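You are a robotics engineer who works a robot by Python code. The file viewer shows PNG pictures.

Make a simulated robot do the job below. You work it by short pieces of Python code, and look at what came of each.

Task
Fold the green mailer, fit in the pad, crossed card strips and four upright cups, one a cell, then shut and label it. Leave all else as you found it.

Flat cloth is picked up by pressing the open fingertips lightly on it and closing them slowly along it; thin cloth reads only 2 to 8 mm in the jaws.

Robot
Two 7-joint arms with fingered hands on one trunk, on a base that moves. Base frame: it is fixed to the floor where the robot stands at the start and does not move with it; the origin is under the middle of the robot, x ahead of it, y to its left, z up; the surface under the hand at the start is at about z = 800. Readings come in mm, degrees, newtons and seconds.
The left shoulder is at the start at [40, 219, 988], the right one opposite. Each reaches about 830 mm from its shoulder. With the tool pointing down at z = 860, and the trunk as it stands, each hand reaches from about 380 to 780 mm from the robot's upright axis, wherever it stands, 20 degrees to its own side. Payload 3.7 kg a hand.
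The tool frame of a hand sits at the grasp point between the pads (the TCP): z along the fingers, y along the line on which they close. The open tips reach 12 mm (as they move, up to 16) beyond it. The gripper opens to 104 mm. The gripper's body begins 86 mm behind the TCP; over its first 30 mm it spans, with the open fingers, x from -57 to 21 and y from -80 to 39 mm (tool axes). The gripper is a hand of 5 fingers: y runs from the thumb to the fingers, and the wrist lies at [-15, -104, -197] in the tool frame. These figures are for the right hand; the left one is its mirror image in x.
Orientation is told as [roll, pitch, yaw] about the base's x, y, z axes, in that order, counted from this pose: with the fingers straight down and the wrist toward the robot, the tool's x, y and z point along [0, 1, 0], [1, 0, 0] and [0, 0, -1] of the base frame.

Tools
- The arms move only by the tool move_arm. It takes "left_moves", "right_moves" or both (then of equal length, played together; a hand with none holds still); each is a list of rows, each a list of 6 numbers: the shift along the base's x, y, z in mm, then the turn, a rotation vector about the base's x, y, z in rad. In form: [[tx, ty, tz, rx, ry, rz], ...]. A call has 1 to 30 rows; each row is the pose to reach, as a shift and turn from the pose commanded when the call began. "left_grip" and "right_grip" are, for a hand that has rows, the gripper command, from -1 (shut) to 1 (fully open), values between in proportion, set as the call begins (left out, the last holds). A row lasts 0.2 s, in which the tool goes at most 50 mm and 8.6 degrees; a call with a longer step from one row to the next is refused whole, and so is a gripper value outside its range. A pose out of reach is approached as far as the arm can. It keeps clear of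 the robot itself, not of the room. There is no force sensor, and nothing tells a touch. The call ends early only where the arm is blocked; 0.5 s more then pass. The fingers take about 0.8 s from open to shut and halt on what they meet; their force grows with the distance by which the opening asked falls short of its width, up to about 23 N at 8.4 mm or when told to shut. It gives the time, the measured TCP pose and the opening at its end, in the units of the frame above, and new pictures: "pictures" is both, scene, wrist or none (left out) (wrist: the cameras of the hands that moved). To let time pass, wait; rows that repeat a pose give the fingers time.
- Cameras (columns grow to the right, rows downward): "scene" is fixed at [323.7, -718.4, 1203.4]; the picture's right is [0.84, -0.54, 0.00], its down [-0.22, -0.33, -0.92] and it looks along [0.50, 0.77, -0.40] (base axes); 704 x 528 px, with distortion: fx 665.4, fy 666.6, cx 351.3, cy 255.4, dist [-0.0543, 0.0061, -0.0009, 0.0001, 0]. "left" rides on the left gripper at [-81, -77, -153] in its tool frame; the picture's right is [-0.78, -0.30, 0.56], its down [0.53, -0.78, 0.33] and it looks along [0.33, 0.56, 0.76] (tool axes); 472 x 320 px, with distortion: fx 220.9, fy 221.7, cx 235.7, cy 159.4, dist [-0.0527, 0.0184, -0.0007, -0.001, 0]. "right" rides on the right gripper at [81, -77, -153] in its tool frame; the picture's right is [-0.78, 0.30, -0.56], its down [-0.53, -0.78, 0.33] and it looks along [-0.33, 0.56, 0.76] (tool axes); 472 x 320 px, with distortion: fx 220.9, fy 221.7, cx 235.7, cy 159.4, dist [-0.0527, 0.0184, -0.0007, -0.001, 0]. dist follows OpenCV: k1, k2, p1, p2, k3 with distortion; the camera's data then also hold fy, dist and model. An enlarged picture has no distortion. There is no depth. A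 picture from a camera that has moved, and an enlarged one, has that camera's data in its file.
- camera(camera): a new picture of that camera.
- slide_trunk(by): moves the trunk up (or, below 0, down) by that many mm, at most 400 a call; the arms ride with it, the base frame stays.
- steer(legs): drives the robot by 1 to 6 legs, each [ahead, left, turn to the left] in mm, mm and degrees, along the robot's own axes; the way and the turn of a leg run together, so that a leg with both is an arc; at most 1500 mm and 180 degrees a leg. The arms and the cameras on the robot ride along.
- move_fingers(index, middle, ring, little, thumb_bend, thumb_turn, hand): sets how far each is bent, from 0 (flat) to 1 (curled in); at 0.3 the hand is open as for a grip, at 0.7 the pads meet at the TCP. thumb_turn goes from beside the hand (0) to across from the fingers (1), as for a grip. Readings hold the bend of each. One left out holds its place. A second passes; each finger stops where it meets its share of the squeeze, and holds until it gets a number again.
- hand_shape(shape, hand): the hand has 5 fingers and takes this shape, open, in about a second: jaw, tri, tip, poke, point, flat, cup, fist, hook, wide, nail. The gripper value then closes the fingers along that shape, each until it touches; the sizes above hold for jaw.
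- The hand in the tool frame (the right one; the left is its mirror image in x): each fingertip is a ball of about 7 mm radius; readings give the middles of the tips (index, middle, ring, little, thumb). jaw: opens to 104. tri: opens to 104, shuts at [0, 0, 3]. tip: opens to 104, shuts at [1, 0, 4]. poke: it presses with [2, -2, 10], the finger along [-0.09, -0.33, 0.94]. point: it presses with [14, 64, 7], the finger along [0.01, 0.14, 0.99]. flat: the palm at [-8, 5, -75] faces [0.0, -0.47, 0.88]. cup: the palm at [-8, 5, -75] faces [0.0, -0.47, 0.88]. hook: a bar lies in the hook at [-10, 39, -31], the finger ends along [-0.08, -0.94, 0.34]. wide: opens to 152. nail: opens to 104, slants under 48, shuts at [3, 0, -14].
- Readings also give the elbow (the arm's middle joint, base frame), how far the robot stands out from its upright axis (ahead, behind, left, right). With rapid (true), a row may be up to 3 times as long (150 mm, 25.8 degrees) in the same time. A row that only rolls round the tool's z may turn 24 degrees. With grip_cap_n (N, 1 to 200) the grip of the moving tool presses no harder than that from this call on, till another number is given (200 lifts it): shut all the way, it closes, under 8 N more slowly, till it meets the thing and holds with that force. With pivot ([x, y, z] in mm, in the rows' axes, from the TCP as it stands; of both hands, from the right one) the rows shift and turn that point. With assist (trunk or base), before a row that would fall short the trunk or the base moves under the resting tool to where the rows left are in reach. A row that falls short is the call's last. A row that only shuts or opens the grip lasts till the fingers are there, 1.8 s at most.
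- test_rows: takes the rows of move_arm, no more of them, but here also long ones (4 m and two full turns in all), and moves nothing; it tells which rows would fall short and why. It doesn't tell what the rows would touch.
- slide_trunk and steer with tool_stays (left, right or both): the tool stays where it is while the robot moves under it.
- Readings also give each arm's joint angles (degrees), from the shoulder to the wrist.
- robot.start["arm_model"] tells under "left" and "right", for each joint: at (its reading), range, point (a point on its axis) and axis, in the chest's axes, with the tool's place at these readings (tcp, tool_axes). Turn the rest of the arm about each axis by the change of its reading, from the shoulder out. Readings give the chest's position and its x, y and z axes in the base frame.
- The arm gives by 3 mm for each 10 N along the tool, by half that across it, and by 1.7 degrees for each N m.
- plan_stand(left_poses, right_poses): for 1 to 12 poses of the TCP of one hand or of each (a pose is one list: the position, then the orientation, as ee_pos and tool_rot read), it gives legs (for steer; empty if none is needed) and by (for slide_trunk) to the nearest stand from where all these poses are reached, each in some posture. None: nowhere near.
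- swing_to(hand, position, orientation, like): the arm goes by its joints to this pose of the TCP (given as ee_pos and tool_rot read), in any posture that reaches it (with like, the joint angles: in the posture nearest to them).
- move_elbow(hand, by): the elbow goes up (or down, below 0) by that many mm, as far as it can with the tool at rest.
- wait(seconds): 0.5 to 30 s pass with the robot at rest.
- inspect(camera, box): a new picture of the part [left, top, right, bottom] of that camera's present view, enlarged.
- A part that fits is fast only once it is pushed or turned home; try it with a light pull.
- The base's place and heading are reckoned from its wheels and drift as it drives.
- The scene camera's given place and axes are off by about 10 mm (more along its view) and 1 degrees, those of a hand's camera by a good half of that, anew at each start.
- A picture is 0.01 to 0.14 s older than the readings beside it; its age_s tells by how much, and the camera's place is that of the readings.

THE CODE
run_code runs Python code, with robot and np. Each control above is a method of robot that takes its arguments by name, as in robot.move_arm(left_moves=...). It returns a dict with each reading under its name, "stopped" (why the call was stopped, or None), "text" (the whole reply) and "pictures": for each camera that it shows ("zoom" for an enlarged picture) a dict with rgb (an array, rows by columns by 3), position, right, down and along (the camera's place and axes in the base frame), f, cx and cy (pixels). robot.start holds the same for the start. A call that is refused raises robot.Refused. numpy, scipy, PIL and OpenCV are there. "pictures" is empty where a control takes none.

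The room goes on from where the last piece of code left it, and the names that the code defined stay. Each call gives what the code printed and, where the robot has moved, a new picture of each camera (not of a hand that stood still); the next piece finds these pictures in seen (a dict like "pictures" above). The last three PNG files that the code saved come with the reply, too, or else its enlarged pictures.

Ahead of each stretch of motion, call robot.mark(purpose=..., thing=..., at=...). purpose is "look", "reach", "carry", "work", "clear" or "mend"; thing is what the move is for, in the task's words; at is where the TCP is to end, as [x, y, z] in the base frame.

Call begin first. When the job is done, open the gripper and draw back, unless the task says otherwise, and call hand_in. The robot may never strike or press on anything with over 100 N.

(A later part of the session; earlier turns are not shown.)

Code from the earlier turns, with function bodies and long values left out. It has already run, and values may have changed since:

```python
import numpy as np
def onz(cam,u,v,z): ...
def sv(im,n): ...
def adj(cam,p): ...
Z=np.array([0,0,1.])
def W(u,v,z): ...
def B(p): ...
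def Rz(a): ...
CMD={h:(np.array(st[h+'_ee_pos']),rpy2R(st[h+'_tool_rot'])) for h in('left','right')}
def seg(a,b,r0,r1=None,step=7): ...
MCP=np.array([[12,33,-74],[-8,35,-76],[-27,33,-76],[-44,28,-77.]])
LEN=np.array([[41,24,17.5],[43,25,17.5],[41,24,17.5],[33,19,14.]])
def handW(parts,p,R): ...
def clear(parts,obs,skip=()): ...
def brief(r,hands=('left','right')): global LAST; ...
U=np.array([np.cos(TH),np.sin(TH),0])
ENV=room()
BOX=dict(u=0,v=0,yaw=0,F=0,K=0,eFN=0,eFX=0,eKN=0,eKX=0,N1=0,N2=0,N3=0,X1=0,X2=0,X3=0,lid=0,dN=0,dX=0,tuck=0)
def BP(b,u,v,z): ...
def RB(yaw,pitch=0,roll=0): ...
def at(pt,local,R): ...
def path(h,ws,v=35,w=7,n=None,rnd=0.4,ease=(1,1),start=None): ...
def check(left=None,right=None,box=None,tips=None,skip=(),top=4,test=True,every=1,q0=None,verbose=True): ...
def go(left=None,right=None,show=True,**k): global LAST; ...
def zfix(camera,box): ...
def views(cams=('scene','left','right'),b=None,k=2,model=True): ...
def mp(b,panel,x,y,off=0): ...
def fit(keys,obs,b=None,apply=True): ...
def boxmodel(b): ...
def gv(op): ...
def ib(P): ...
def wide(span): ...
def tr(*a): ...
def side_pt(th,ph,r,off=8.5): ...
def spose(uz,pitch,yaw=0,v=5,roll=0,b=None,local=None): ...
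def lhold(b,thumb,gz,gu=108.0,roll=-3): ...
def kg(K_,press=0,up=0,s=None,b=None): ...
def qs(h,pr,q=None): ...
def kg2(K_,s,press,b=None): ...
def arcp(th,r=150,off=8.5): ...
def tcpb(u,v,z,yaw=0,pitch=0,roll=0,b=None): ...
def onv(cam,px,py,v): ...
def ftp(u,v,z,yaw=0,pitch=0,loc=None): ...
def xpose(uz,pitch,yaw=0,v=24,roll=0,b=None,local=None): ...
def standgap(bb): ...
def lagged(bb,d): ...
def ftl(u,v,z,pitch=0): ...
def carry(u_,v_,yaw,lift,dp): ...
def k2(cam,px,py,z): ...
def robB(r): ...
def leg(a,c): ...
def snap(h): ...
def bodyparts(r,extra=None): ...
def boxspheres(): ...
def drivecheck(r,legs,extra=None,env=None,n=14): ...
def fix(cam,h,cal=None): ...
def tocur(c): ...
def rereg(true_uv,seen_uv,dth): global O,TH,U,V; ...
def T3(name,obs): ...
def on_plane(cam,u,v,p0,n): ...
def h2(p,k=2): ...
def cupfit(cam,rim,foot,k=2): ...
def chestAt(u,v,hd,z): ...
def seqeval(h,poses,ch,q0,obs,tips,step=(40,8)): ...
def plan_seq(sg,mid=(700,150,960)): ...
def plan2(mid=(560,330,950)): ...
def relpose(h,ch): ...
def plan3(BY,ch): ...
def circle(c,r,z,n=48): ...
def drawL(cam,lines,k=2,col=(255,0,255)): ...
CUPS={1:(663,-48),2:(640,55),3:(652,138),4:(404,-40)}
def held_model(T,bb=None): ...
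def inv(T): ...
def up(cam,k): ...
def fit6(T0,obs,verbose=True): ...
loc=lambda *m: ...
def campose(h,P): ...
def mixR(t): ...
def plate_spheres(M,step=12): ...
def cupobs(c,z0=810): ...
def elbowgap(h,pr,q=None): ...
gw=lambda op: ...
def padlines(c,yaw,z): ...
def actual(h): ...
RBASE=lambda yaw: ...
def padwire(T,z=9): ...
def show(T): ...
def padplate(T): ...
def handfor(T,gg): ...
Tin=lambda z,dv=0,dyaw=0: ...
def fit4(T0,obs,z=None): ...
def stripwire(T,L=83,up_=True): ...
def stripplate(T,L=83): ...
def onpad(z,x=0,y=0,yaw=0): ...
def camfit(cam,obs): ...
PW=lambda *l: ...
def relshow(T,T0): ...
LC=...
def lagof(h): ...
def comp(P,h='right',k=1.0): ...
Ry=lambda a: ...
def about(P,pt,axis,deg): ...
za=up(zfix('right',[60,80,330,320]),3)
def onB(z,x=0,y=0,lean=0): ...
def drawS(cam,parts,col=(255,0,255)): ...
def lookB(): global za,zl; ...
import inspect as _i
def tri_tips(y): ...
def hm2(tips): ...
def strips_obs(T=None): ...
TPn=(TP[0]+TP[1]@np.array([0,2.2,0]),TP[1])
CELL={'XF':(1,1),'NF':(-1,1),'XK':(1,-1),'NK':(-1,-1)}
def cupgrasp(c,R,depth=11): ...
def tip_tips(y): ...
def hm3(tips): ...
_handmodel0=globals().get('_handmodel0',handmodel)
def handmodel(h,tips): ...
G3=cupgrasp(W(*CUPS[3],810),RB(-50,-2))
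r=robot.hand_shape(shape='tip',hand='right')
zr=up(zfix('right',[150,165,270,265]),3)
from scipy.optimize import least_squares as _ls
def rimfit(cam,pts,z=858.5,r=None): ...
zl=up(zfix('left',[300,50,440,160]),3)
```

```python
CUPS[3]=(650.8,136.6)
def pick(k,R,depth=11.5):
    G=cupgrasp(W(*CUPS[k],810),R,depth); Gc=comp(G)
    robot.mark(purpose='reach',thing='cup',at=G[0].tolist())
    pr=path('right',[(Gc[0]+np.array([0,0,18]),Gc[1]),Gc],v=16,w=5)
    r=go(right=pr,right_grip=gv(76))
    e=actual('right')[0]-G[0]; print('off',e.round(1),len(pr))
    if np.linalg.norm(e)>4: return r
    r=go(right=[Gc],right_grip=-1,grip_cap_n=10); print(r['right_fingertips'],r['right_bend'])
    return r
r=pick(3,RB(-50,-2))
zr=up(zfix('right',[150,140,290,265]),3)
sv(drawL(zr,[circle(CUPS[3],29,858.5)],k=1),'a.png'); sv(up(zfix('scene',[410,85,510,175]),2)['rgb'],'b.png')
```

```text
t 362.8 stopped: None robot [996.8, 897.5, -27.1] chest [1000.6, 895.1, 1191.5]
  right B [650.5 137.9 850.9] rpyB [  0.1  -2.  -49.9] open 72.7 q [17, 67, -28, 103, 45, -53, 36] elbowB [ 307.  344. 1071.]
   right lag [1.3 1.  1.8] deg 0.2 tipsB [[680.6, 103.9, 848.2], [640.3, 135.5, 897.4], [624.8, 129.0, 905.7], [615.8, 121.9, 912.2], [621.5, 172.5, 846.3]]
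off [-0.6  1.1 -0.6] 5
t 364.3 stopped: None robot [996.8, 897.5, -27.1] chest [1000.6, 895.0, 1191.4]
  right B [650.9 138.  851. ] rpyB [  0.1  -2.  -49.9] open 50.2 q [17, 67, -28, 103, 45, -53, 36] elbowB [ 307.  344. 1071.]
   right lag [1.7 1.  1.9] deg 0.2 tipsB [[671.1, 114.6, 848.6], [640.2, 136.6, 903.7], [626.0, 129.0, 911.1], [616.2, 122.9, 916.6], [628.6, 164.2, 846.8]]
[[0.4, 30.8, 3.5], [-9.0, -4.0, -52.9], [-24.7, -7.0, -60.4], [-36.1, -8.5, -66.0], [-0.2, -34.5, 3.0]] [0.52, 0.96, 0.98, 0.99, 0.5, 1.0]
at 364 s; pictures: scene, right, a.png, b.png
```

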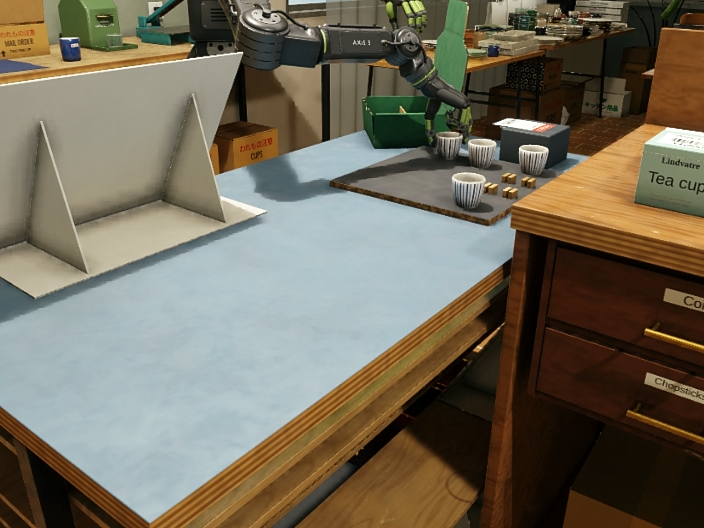

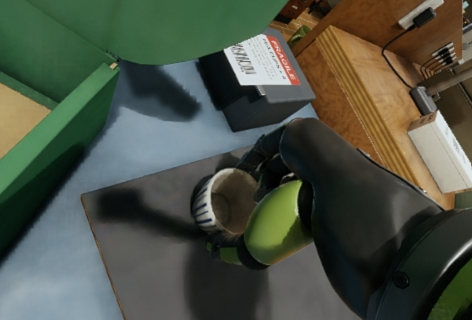

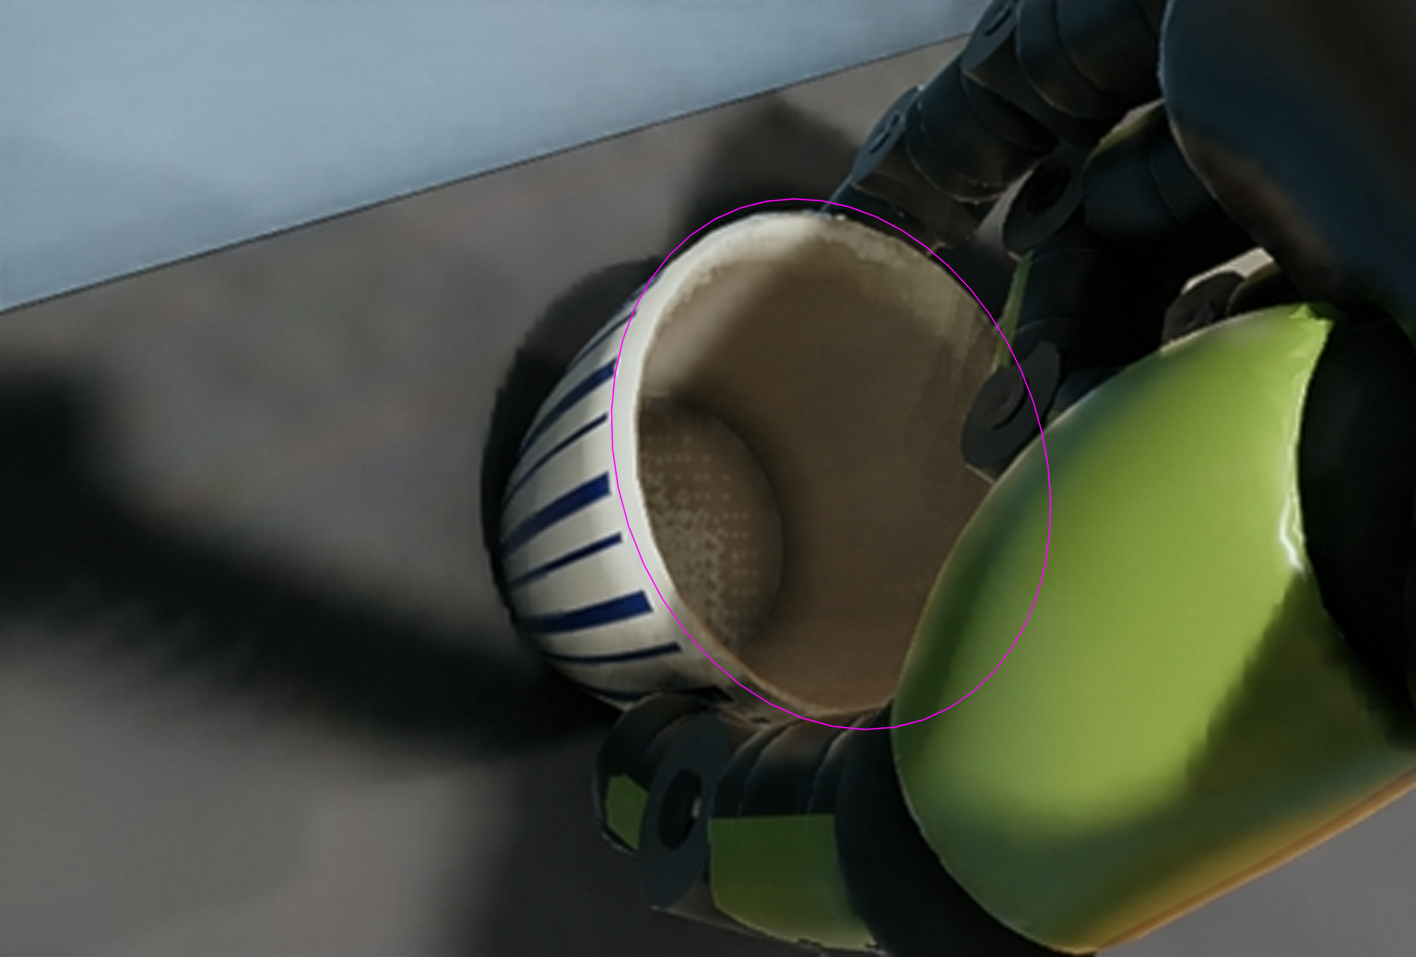

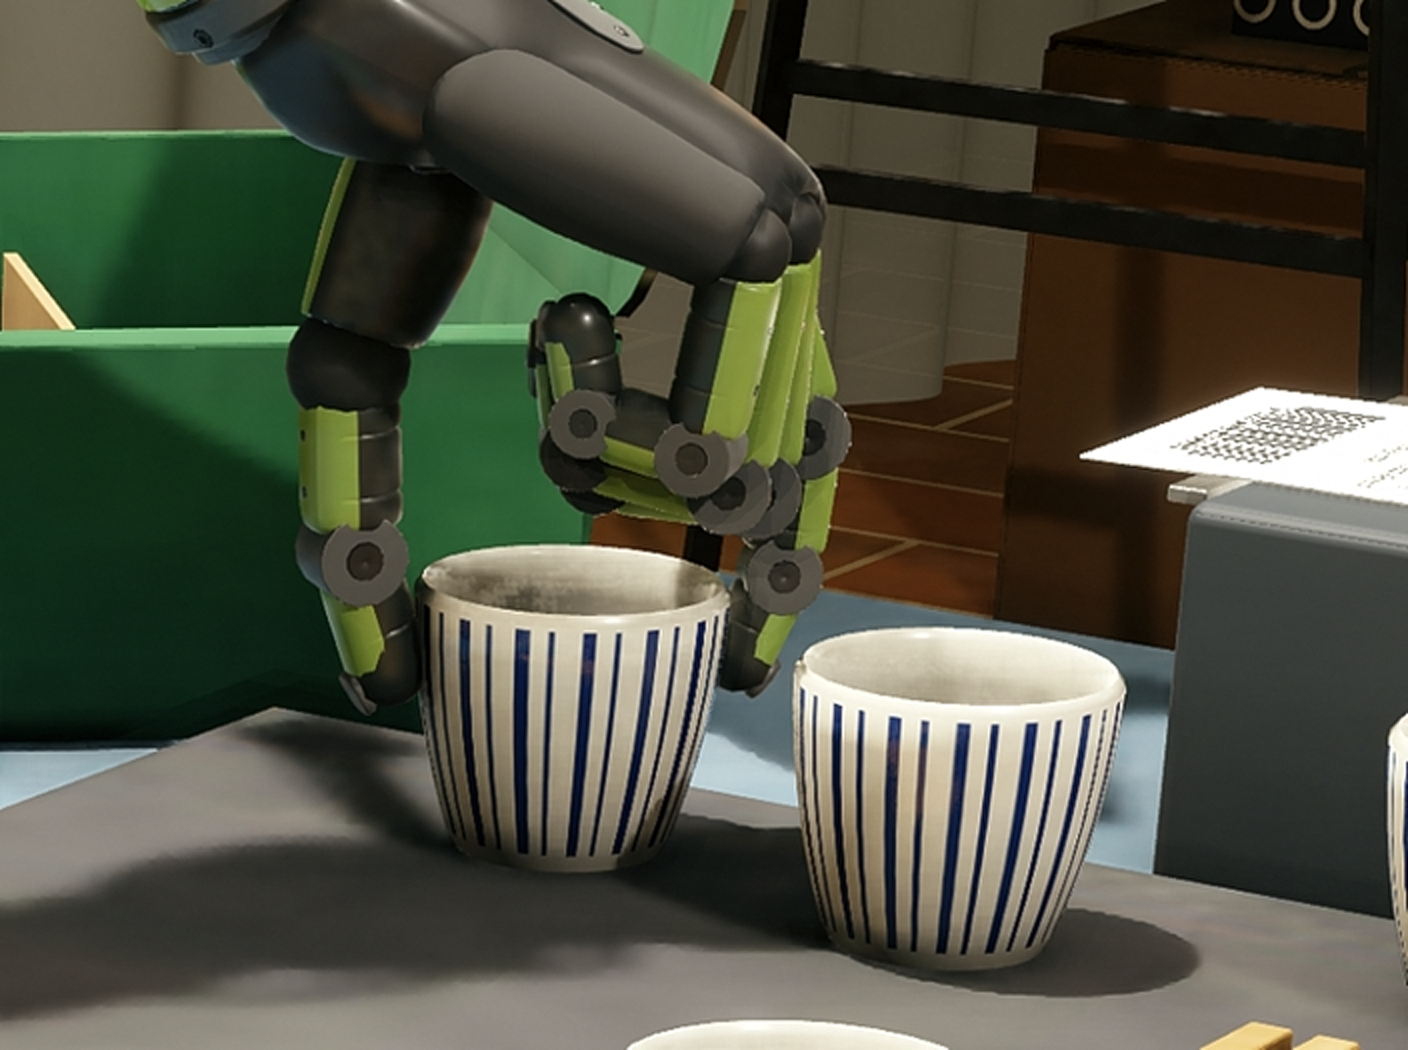

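```python
PIPS={1:[-9,32.5,-27],2:[-27,23.5,-30.5],3:[-42,15,-41.6]}
def handmodel(h,tips):
    P=_handmodel0(h,tips); mm=1 if h=='right' else -1
    for i,n in enumerate(('index','middle','ring','little')):
        t=np.array(tips[i],float)*[mm,1,1]
        if i and t[2]<-40 and t[1]<10:
            m=MCP[i]; L=LEN[i]; pip=np.array(PIPS[i],float); dip=np.array([0.5*(pip[0]+t[0]),t[1]+3,t[2]+0.95*L[2]])
            P[n]=np.vstack([seg(m,pip,9.5,9.5),seg(pip,dip,9,8),seg(dip,t,8,7)]); P[n][:,0]*=mm
    return P
def cupspheres(P,gc):   # gc: foot centre and axis in the tool frame
    c=P[0]+P[1]@gc[0]; ax=P[1]@gc[1]; e1=np.cross(ax,U); e1/=np.linalg.norm(e1); e2=np.cross(ax,e1)
    return np.array([np.r_[c+z*ax+r*(np.cos(a)*e1+np.sin(a)*e2),3] for z,r in((47,26.3),(35,25),(20,22),(3,16)) for a in np.linspace(0,2*np.pi,24,endpoint=False)])
def heldcup(k):
    P=actual('right'); T=np.array(LAST['right_fingertips']); mid=0.5*(T[0]+T[4]); 
    c=P[0]+P[1]@mid; c=c+(810-c[2])*Z
    return (P[1].T@(c-P[0]),P[1].T@Z)
def cupcheck(pr,gc,skip=()):
    o=dict(ENV); o.update(boxmodel(BOX)); w={}
    for i,P in enumerate(pr):
        for d,k,n in clear({'cup':cupspheres(P,gc)},o,skip)[:3]:
            if n not in w or d<w[n][0]: w[n]=(d,i)
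    print('cup:',sorted((d,n,i) for n,(d,i) in w.items())[:6])
def overcell(xy,z,R,gc): return at(TPn[0]+TPn[1]@np.array([xy[0],xy[1],0])+(z-TPn[0][2])*Z,gc[0],R)
gc=heldcup(3); print(gc); ENV.pop('cup3',None)
RC=RB(-96,-2); c=CMD['right']
HV=overcell((-48.7,-38),888,RC,gc)
ws=[(c[0]+50*Z,c[1]),(W(655,215,945),RB(-66,-2)),(W(700,285,945),RB(-90,-2)),(HV[0]+8*Z-25*TPn[1][:,0]+15*TPn[1][:,1],RC),HV]
pr=path('right',ws,v=32,w=7)
check(right=pr,box=BOX,top=8); cupcheck(pr,gc); print(elbowgap('right',pr)); qs('right',pr[::2])
```

```text
(array([ 3.42628409e-02, -3.16527810e+00,  4.09145795e+01]), array([ 0.00174427,  0.0348995 , -0.9993893 ]))
12 rows; closest: [(14.2, 'r:index', 'lid', 11), (18.8, 'r:index', 'dN', 11), (19.4, 'r:palm', 'lid', 11), (25.3, 'r:index_tip', 'lid', 11), (29.3, 'r:index_tip', 'cup2', 0), (29.4, 'r:index', 'cup2', 0), (30.3, 'r:palm', 'dN', 10), (31.0, 'r:ring', 'cup2', 0)]
  arm: [(36.0, 'r:cam', 'tuck', 11), (42.5, 'r:cam', 'lid', 11), (75.8, 'r:upper', 'stand', 2)]
   right q [67, 42, -75, 114, 37, -113, 110] elbow [ 491.  283. 1098.]
   ['every row is in reach']
cup: [(12.9, 'tray', 0), (17.5, 'N2', 9), (18.2, 'N3', 9), (21.8, 'N1', 9), (24.0, 'table', 0), (25.4, 'lid', 11)]
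[(78, 1075), (77, 1087), (76, 1093), (77, 1091), (84, 1078), (103, 1056), (132, 1035), (157, 1051), (191, 1100), (220, 1101), (242, 1100), (252, 1098)]
[18, 68, -27, 104, 46, -54, 35] [-230.8  -59.1   65.3] 409.0 0
[20, 71, -24, 113, 45, -65, 45] [-213.3  -42.7  114.4] 369.0 0
[23, 67, -24, 126, 37, -85, 62] [-173.7  -10.3  141.1] 314.0 0
[31, 55, -32, 131, 28, -107, 76] [-130.4    5.6  146.6] 292.0 0
[63, 53, -71, 127, 38, -112, 107] [-89.    2.  144.2] 309.0 0
[66, 44, -74, 115, 38, -113, 110] [-61.2 -37.5 133.3] 360.0 0
at 364 s; pictures: scene
```

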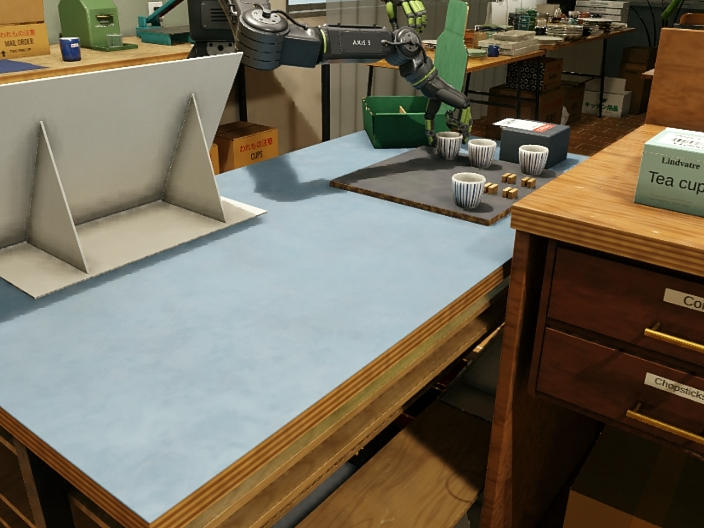

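```python
HV=overcell((-48.7,-38),884,RC,gc)
ws=[(c[0]+50*Z,c[1]),(W(660,200,940),RB(-62,-2)),(W(715,262,940),RB(-82,-2)),(HV[0]+10*Z-15*TPn[1][:,0]+6*TPn[1][:,1],RB(-93,-2)),HV]
pr=path('right',ws,v=30,w=6)
wl,q=check(right=pr,box=BOX,top=5); cupcheck(pr,gc)
if wl[0][0]>8:
    robot.mark(purpose='carry',thing='cup',at=overcell((-48.7,-42),811.3,RC,gc)[0].tolist())
    r=go(right=pr); print(r['right_fingertips'])
    def cellview():
        global za,zl
        za=up(zfix('right',[70,70,330,320]),3); zl=adj(up(zfix('left',[300,40,440,150]),3),np.r_[0,0,0,LC])
        P=actual('right'); cc=P[0]+P[1]@gc[0]; cb_=B(cc)
        Ls=padwire(TPn)[:1]+stripwire((TPn[0]+3*Z,TPn[1]))+stripwire((TPn[0]+3*Z,TPn[1]@Rz(90)),70,False)+[circle(cb_,29,cb_[2]+48.5),circle(cb_,19,cb_[2]),circle(cb_,19,811.3)]
        Ls+=[np.array([mp(BOX,'N3',0,-84),mp(BOX,'N3',0,84)]),np.array([mp(BOX,'X3',0,-84),mp(BOX,'X3',0,84)]),np.array([mp(BOX,'K',-96,78.1),mp(BOX,'K',96,78.1)]),np.array([mp(BOX,'F',-105,78.1),mp(BOX,'F',105,78.1)])]
        sv(drawL(za,Ls,k=1),'a.png'); sv(drawL(zl,Ls,k=1),'b.png'); sv(up(zfix('scene',[340,30,500,160]),2)['rgb'],'c.png')
        print('cup foot in pad axes',(TPn[1].T@(cc-TPn[0])).round(1))
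    cellview()
```

```text
12 rows; closest: [(13.9, 'r:index', 'lid', 11), (17.9, 'r:index', 'dN', 10), (19.1, 'r:palm', 'lid', 11), (24.9, 'r:index_tip', 'lid', 11), (29.0, 'r:palm', 'dN', 10)]
  arm: [(35.8, 'r:cam', 'tuck', 11), (40.7, 'r:cam', 'lid', 11), (76.6, 'r:upper', 'stand', 2)]
   right q [65, 42, -74, 114, 36, -113, 110] elbow [ 490.  284. 1092.]
   ['every row is in reach']
cup: [(12.0, 'tray', 0), (16.8, 'N2', 8), (18.3, 'N3', 8), (19.0, 'N1', 8), (23.1, 'table', 0), (25.1, 'lid', 11)]
t 367.8 stopped: None robot [996.8, 897.5, -27.1] chest [1000.1, 895.7, 1190.7]
  right B [770.6 271.9 925.4] rpyB [ -0.1  -2.  -95.7] open 49.9 q [62, 41, -70, 114, 34, -115, 107] elbowB [ 492.  293. 1078.]
   right lag [1.7 1.9 0.4] deg 0.3 tipsB [[767.9, 241.1, 923.0], [762.7, 278.0, 984.2], [746.3, 280.5, 992.0], [734.5, 283.5, 994.9], [773.6, 305.2, 921.0]]
[[0.4, 30.8, 3.5], [-8.5, -3.2, -58.9], [-25.1, -3.8, -66.7], [-37.2, -5.5, -69.7], [-0.3, -33.6, 3.2]]
cup foot in pad axes [-46.2 -37.7  83.1]
at 368 s; pictures: scene, right, a.png, b.png, c.png
```

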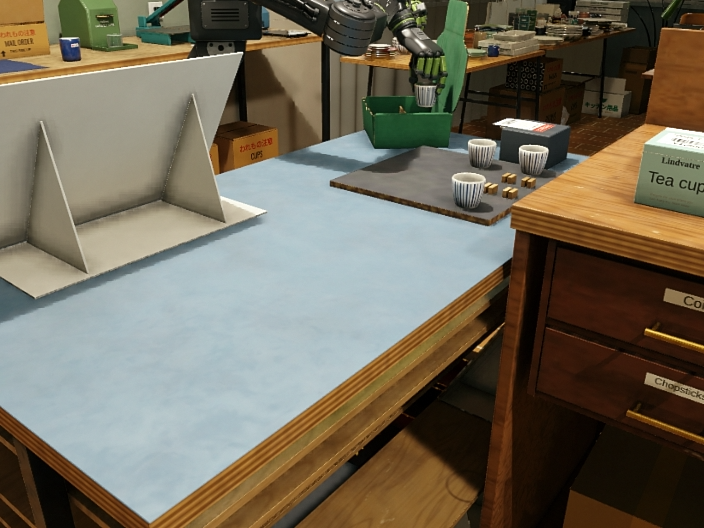

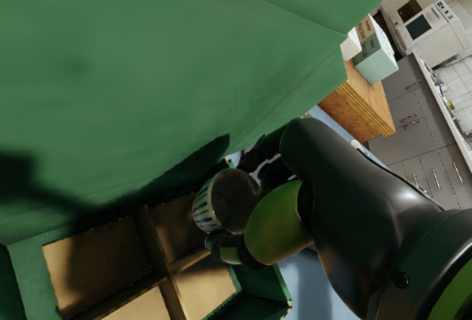

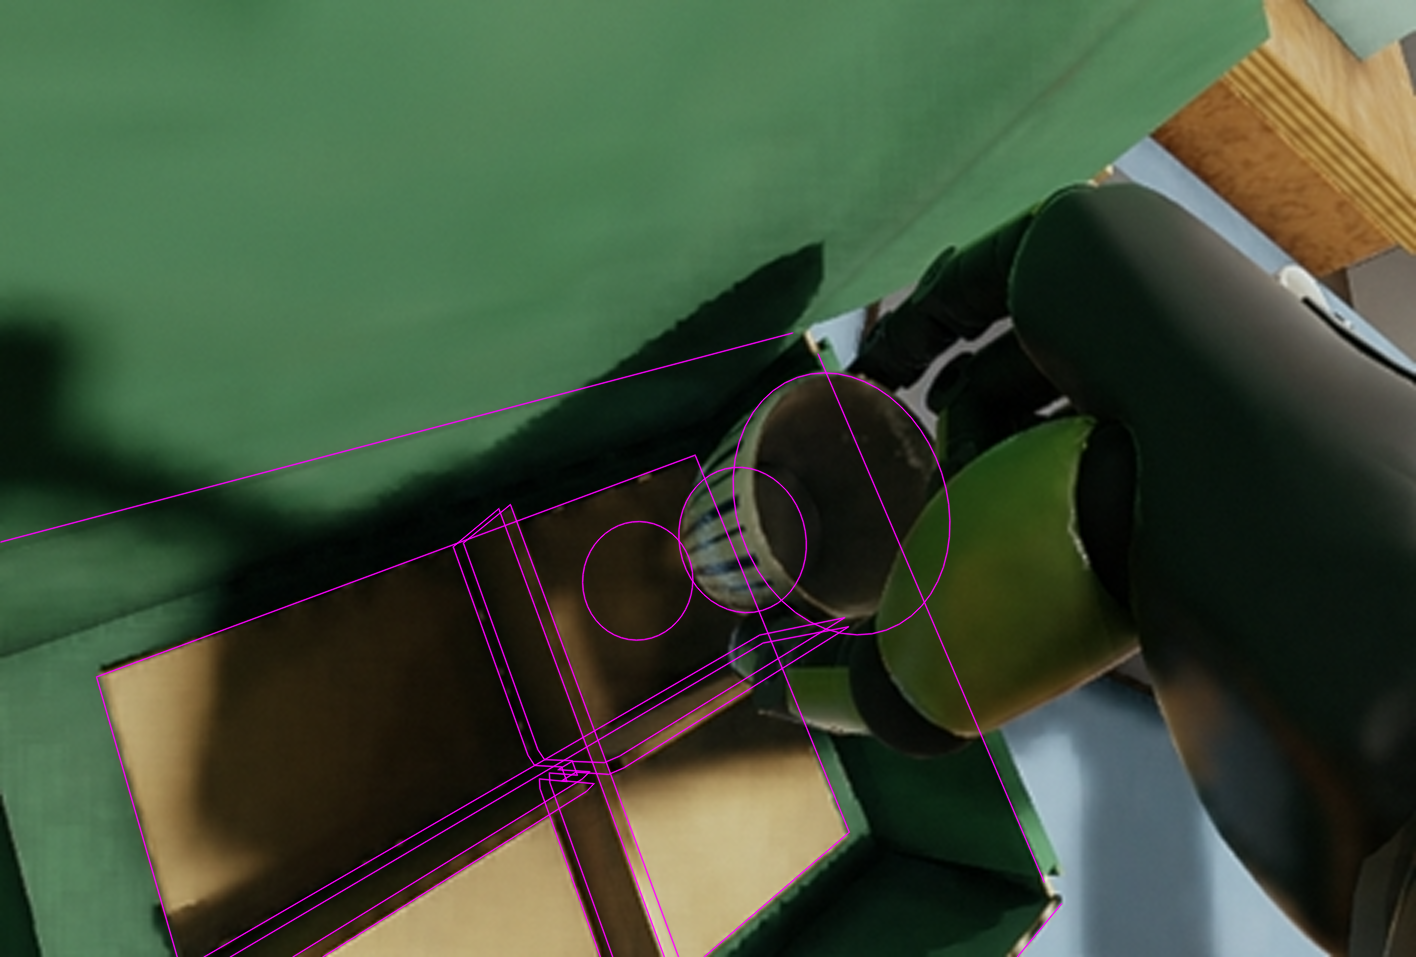

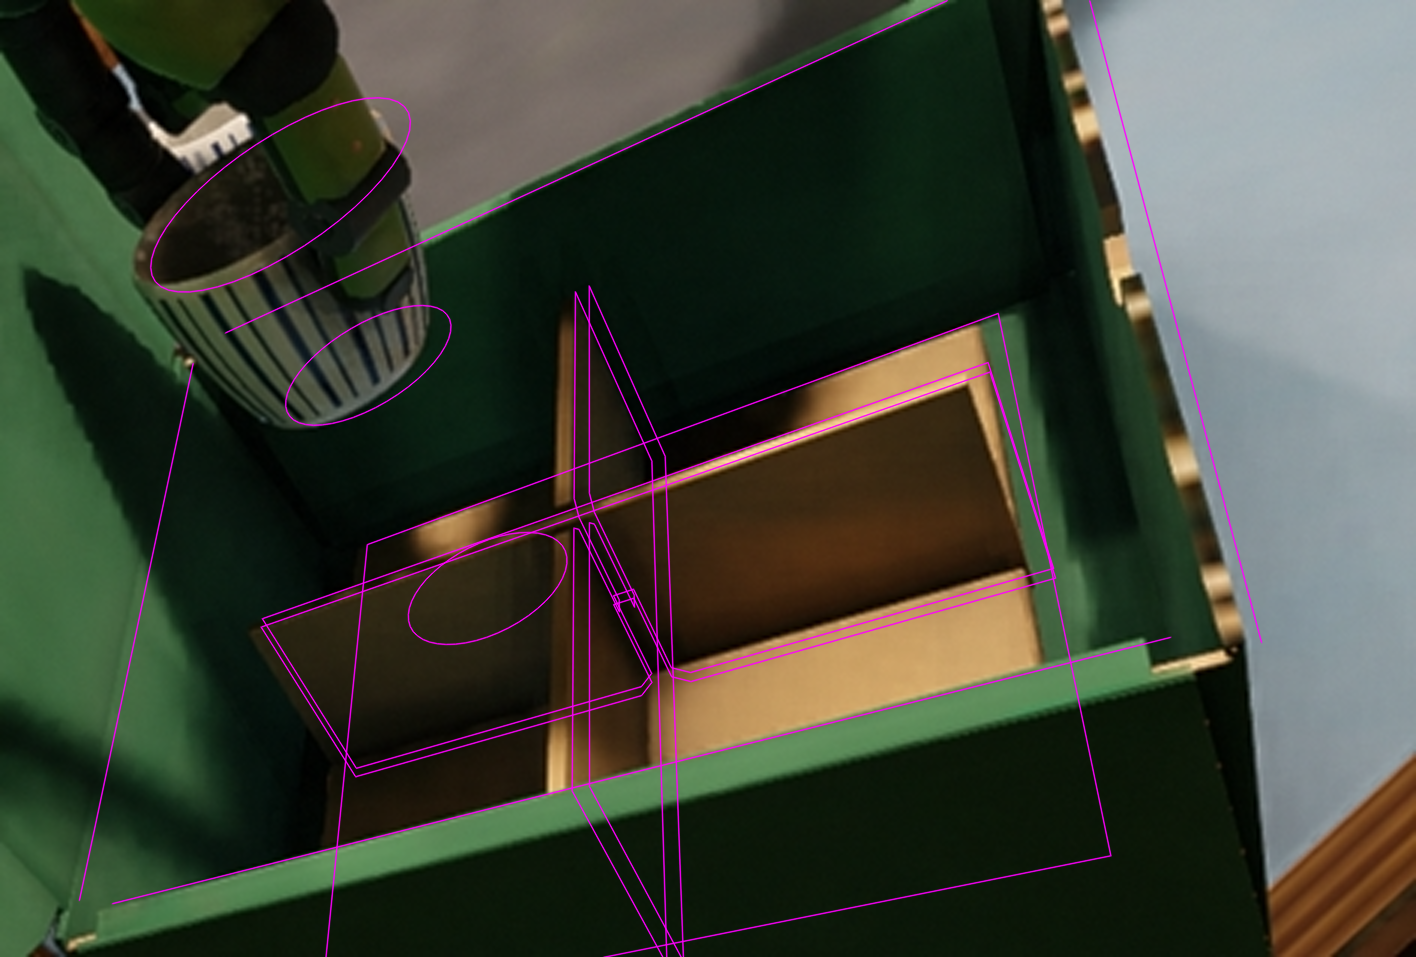

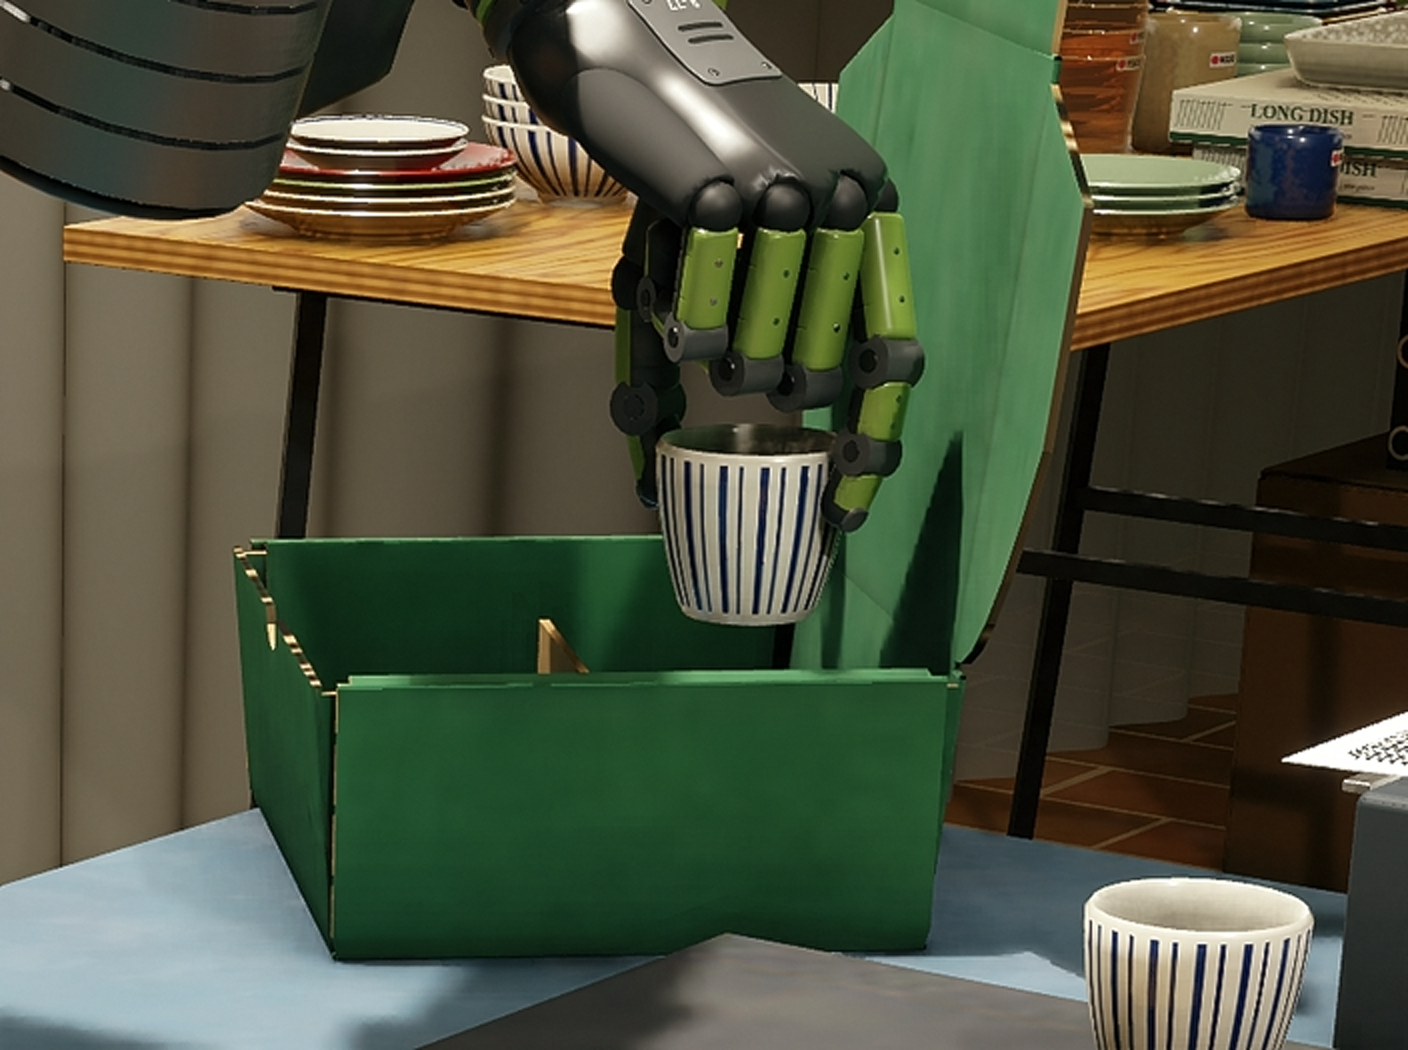

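```python
def best_spot(cell,yaws,gc,pitch=-2,roll=0):
    sx,sy=CELL[cell]; ob={k:v for k,v in boxmodel(BOX).items() if k in('F','K','N3','X3','N2','X2','lid','dN','dX','tuck')}; ob.update(strips_obs(TPn))
    T=np.array(LAST['right_fingertips']); T[0]=[0.3,39,3.3]; T[4]=[-0.3,-40,2.8]; hm=handmodel('right',T); out=[]
    for yaw in yaws:
        for x in range(44,55,2):
            for y in range(37,48,2):
                P=overcell((sx*x,sy*y),811.3,RB(yaw,pitch,roll),gc); cl_=clear(handW(hm,*P),ob); out.append((cl_[0][0],yaw,sx*x,sy*y,cl_[:4]))
    out.sort(key=lambda a:-a[0])
    for o in out[:4]: print(o)
    return out[0]
gc=(gc[0]+np.array([-0.8,1.5,0]),gc[1])
b_=best_spot('NK',(-102,-99,-96,-93,-90,-87),gc)
```

```text
(3.9, -99, -50, -41, [(3.9, 'ring', 'N3'), (4.2, 'thumb', 'sB'), (4.7, 'index', 'lid'), (4.8, 'index', 'N3')])
(3.0, -96, -48, -41, [(3.0, 'index', 'lid'), (3.1, 'thumb', 'sA'), (3.6, 'thumb', 'sB'), (4.3, 'index', 'K')])
(3.0, -96, -50, -41, [(3.0, 'index', 'lid'), (3.1, 'thumb', 'sA'), (3.6, 'ring', 'N3'), (4.2, 'index', 'K')])
(2.9, -102, -50, -37, [(2.9, 'thumb', 'sA'), (2.9, 'thumb', 'sB'), (3.2, 'index', 'N3'), (4.2, 'ring', 'N3')])
at 368 s; pictures: none, as the robot has not moved
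```

```python
def lower(xy,R,gc,zend=811.0,run=True):
    G=overcell(xy,zend,R,gc); Gc=comp(G); 
    dl=lagof('right')[0]; Gc=(G[0]-np.array([dl[0],dl[1],0])*0.7-2.0*Z,Gc[1])
    pr=path('right',[(Gc[0]+40*Z,Gc[1]),Gc],v=20,w=3)
    wl,q=check(right=pr,box=BOX,top=5); cupcheck(pr[:-1],gc,skip=('table',))
    if run:
        robot.mark(purpose='carry',thing='cup',at=G[0].tolist()); r=go(right=pr); print(r['right_fingertips']); cellview()
    return Gc
Gc=lower((-49.5,-41),RB(-98,-2),gc)
```

```text
6 rows; closest: [(1.9, 'r:ring', 'N3', 5), (3.4, 'r:ring', 'N2', 5), (5.8, 'r:little', 'N2', 5), (5.9, 'r:little', 'N3', 5), (6.0, 'r:middle', 'N3', 5)]
  arm: [(33.6, 'r:cam', 'tuck', 0), (35.9, 'r:cam', 'lid', 0), (150.3, 'l:index', 'r:cam', 3)]
   right q [57, 40, -77, 107, 29, -106, 113] elbow [ 489.  299. 1057.]
   ['every row is in reach']
cup: [(10.8, 'sA', 4), (13.3, 'base', 4), (16.2, 'N3', 3), (17.3, 'K', 3), (18.8, 'lid', 2)]
t 369.3 stopped: None robot [996.8, 897.5, -27.1] chest [1001.8, 896.4, 1193.2]
  right B [772.4 268.7 851.4] rpyB [  0.3  -2.2 -98.4] open 49.7 q [58, 40, -78, 107, 29, -106, 114] elbowB [ 491.  299. 1060.]
   right lag [2.3 1.4 1.5] deg 0.3 tipsB [[768.3, 238.1, 849.1], [764.5, 275.4, 910.1], [748.1, 278.7, 917.8], [736.4, 282.3, 920.6], [777.0, 301.8, 846.9]]
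[[0.4, 30.8, 3.5], [-8.5, -3.2, -58.9], [-25.1, -3.8, -66.7], [-37.2, -5.5, -69.7], [-0.3, -33.6, 3.2]]
cup foot in pad axes [-48.6 -42.    9.1]
at 369 s; pictures: scene, right, a.png, b.png, c.png
```

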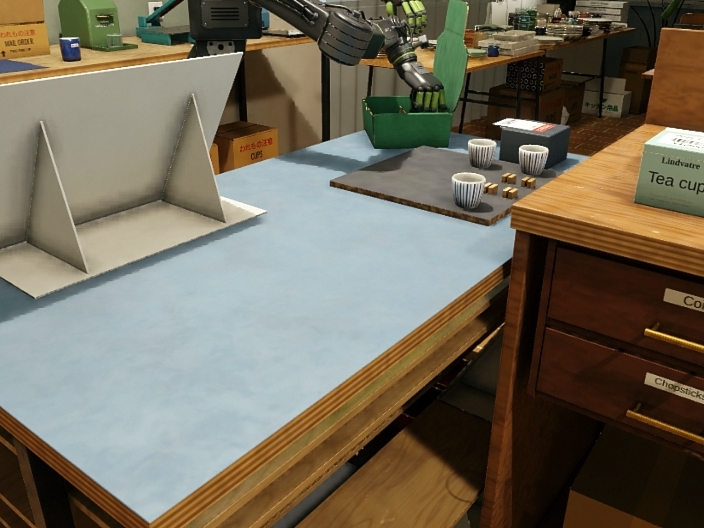

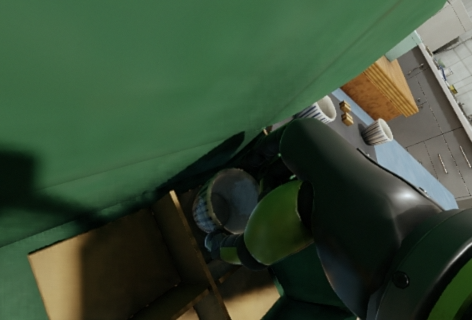

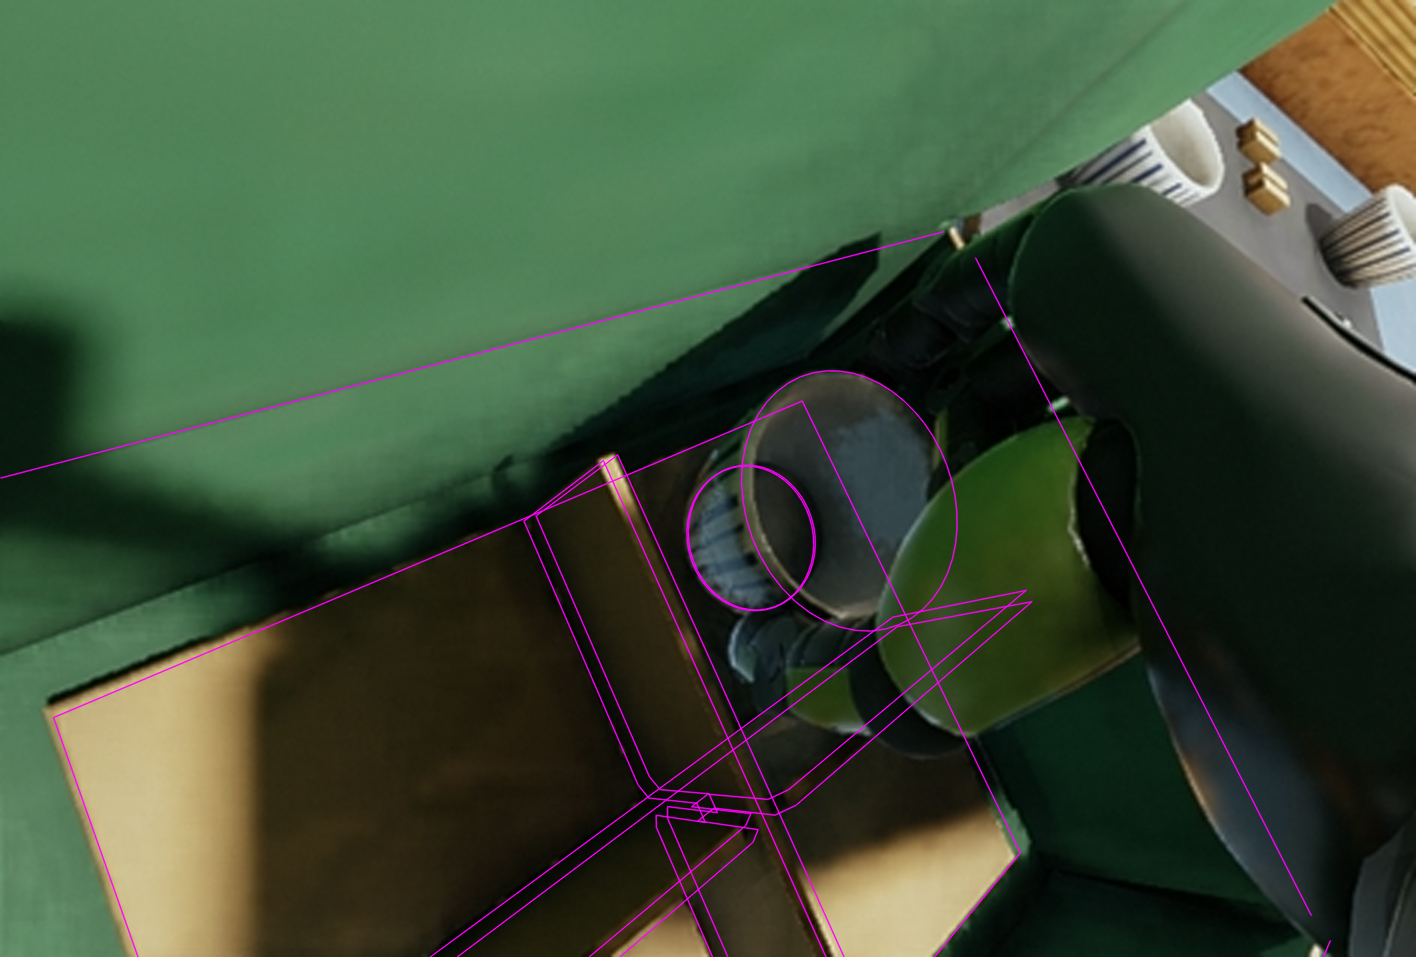

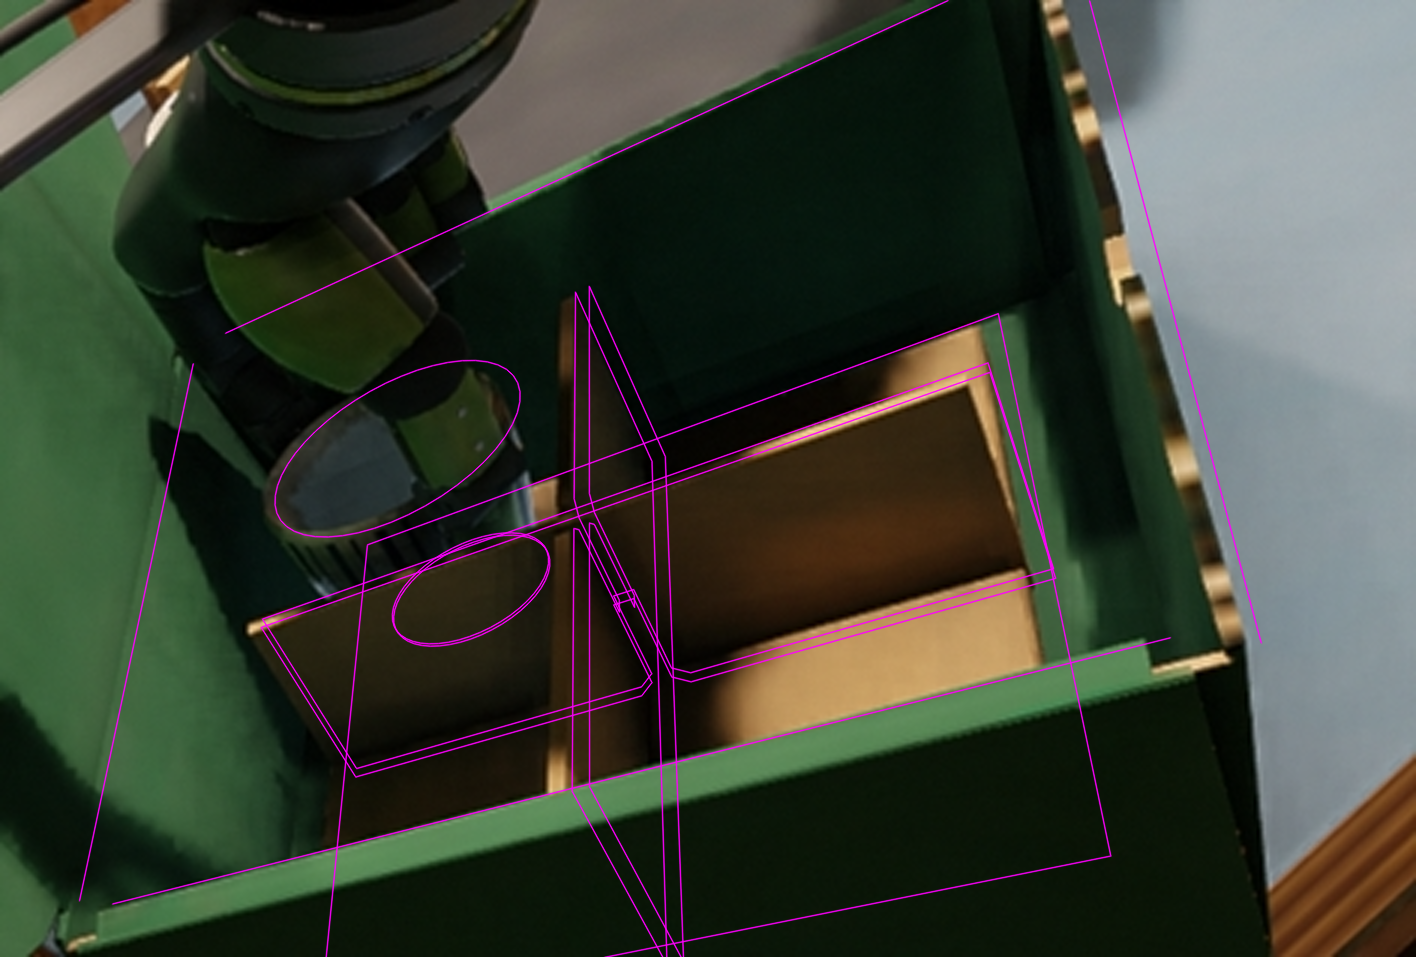

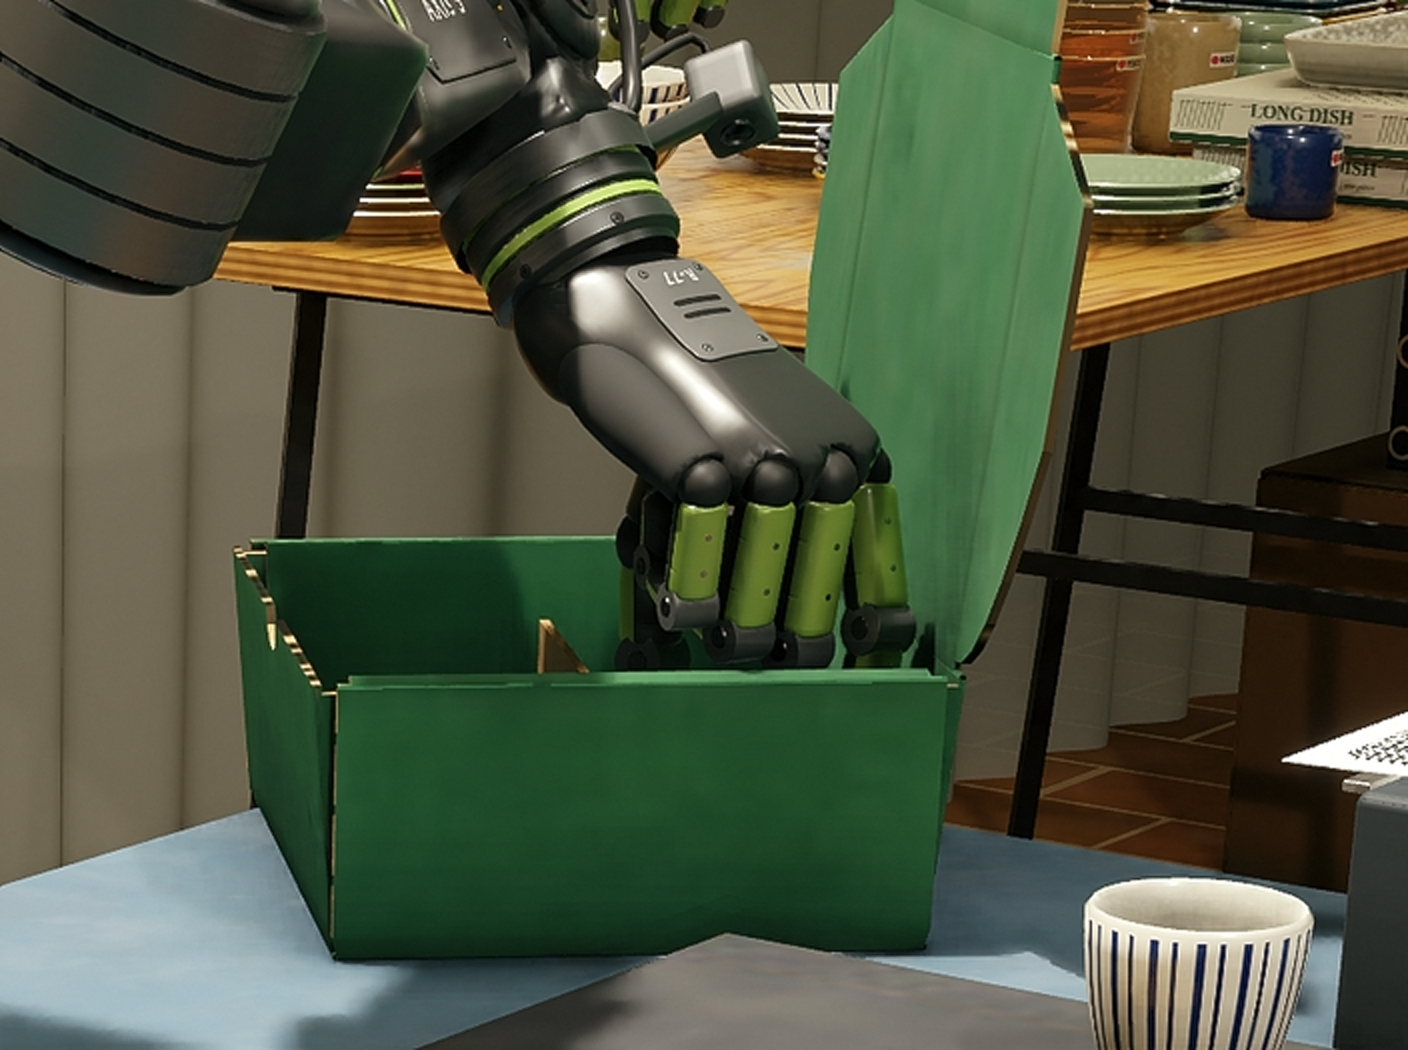

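```python
def incell(name,gc):
    P=actual('right'); cb_=B(P[0]+P[1]@gc[0]); ENV['cup'+name]=cupobs(cb_[:2],811.3); PLACED[name]=cb_[:2]
PLACED={}
def leave(k,R,via,run=True):
    c=CMD['right']; G=cupgrasp(W(*CUPS[k],810),R); H=(G[0]+42*Z,G[1])
    pr=path('right',[(c[0]+30*Z,c[1]),(c[0]+60*Z,c[1])]+via+[H],v=36,w=7)
    T=np.array(LAST['right_fingertips']); T[0]=[0.3,39,3.3]; T[4]=[-0.3,-40,2.8]
    wl,q=check(right=pr,box=BOX,tips={'right':T},top=8); print(elbowgap('right',pr))
    return pr,H
incell('NK',gc)
R2_=RB(-60,-2)
pr,H=leave(2,R2_,[(W(725,265,922),RB(-88,-2)),(W(660,200,920),RB(-68,-2)),(W(638,100,912),R2_)])
```

```text
12 rows; closest: [(2.2, 'r:thumb_tip', 'cupNK', 0), (4.0, 'r:index', 'N3', 0), (5.3, 'r:index', 'lid', 0), (5.5, 'r:index', 'N2', 0), (6.1, 'r:index_tip', 'cupNK', 0), (7.1, 'r:thumb', 'cupNK', 0), (7.9, 'r:index', 'K', 0), (8.3, 'r:index', 'dN', 0)]
  arm: [(42.2, 'r:cam', 'dN', 11), (150.3, 'l:index', 'r:cam', 0), (154.8, 'l:index_tip', 'r:cam', 0)]
   right q [62, 73, -74, 88, 57, -47, 42] elbow [ 330.  304. 1146.]
   ['every row is in reach']
[(250, 1068), (251, 1081), (218, 1094), (178, 1108), (143, 1123), (117, 1140), (105, 1152), (103, 1157), (104, 1158), (106, 1154), (111, 1148), (114, 1146)]
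at 369 s; pictures: scene
```

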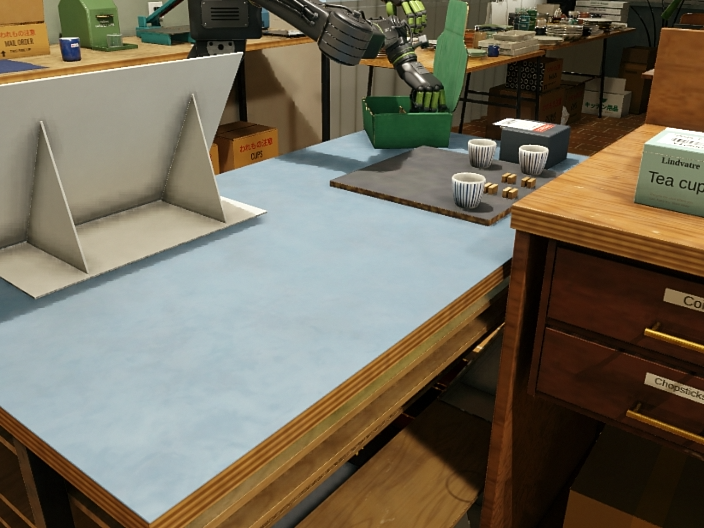

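```python
def release_and_go(pr,H,k):
    robot.mark(purpose='clear',thing='cup',at=pr[2][0].tolist())
    r=go(right=[CMD['right']],right_grip=gv(66)); T=np.array(r['right_fingertips']); span=T[0,1]-T[4,1]; print('span',span,T[0],T[4])
    if span<74: return
    if k: robot.mark(purpose='reach',thing='cup',at=H[0].tolist())
    r=go(right=pr)
    if k: cupview(k)
def cupview(k):
    global zr
    zr=up(zfix('right',[150,165,270,265]),3)
    sv(drawL(zr,[circle(CUPS[k],29,858.5)],k=1),'a.png'); sv(up(zfix('left',[300,50,440,160]),3)['rgb'],'b.png')
release_and_go(pr,H,2)
```

```text
t 370.6 stopped: None robot [996.8, 897.5, -27.1] chest [1001.9, 896.5, 1193.2]
  right B [772.3 270.6 850. ] rpyB [  0.2  -2.1 -98.3] open 65.4 q [58, 40, -78, 107, 29, -106, 114] elbowB [ 493.  299. 1060.]
   right lag [2.2 3.3 0.1] deg 0.1 tipsB [[765.8, 230.6, 847.8], [764.8, 277.4, 897.4], [749.0, 282.6, 909.0], [737.1, 285.7, 913.9], [778.5, 311.1, 845.3]]
span 81.5 [-0.6 40.4  3.7] [  0.3 -41.1   3.2]
t 373.5 stopped: None robot [996.8, 897.5, -27.1] chest [1000.2, 894.2, 1192.9]
  right B [636.7  56.6 894.2] rpyB [  0.2  -2.  -60.2] open 65.4 q [59, 73, -70, 89, 56, -48, 42] elbowB [ 328.  307. 1141.]
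   right lag [-1.2  1.5  0.2] deg 0.3 tipsB [[656.3, 21.2, 891.9], [626.7, 57.3, 941.6], [610.4, 52.6, 950.1], [600.7, 48.1, 955.4], [616.6, 92.3, 889.6]]
at 374 s; pictures: scene, right, a.png, b.png
```

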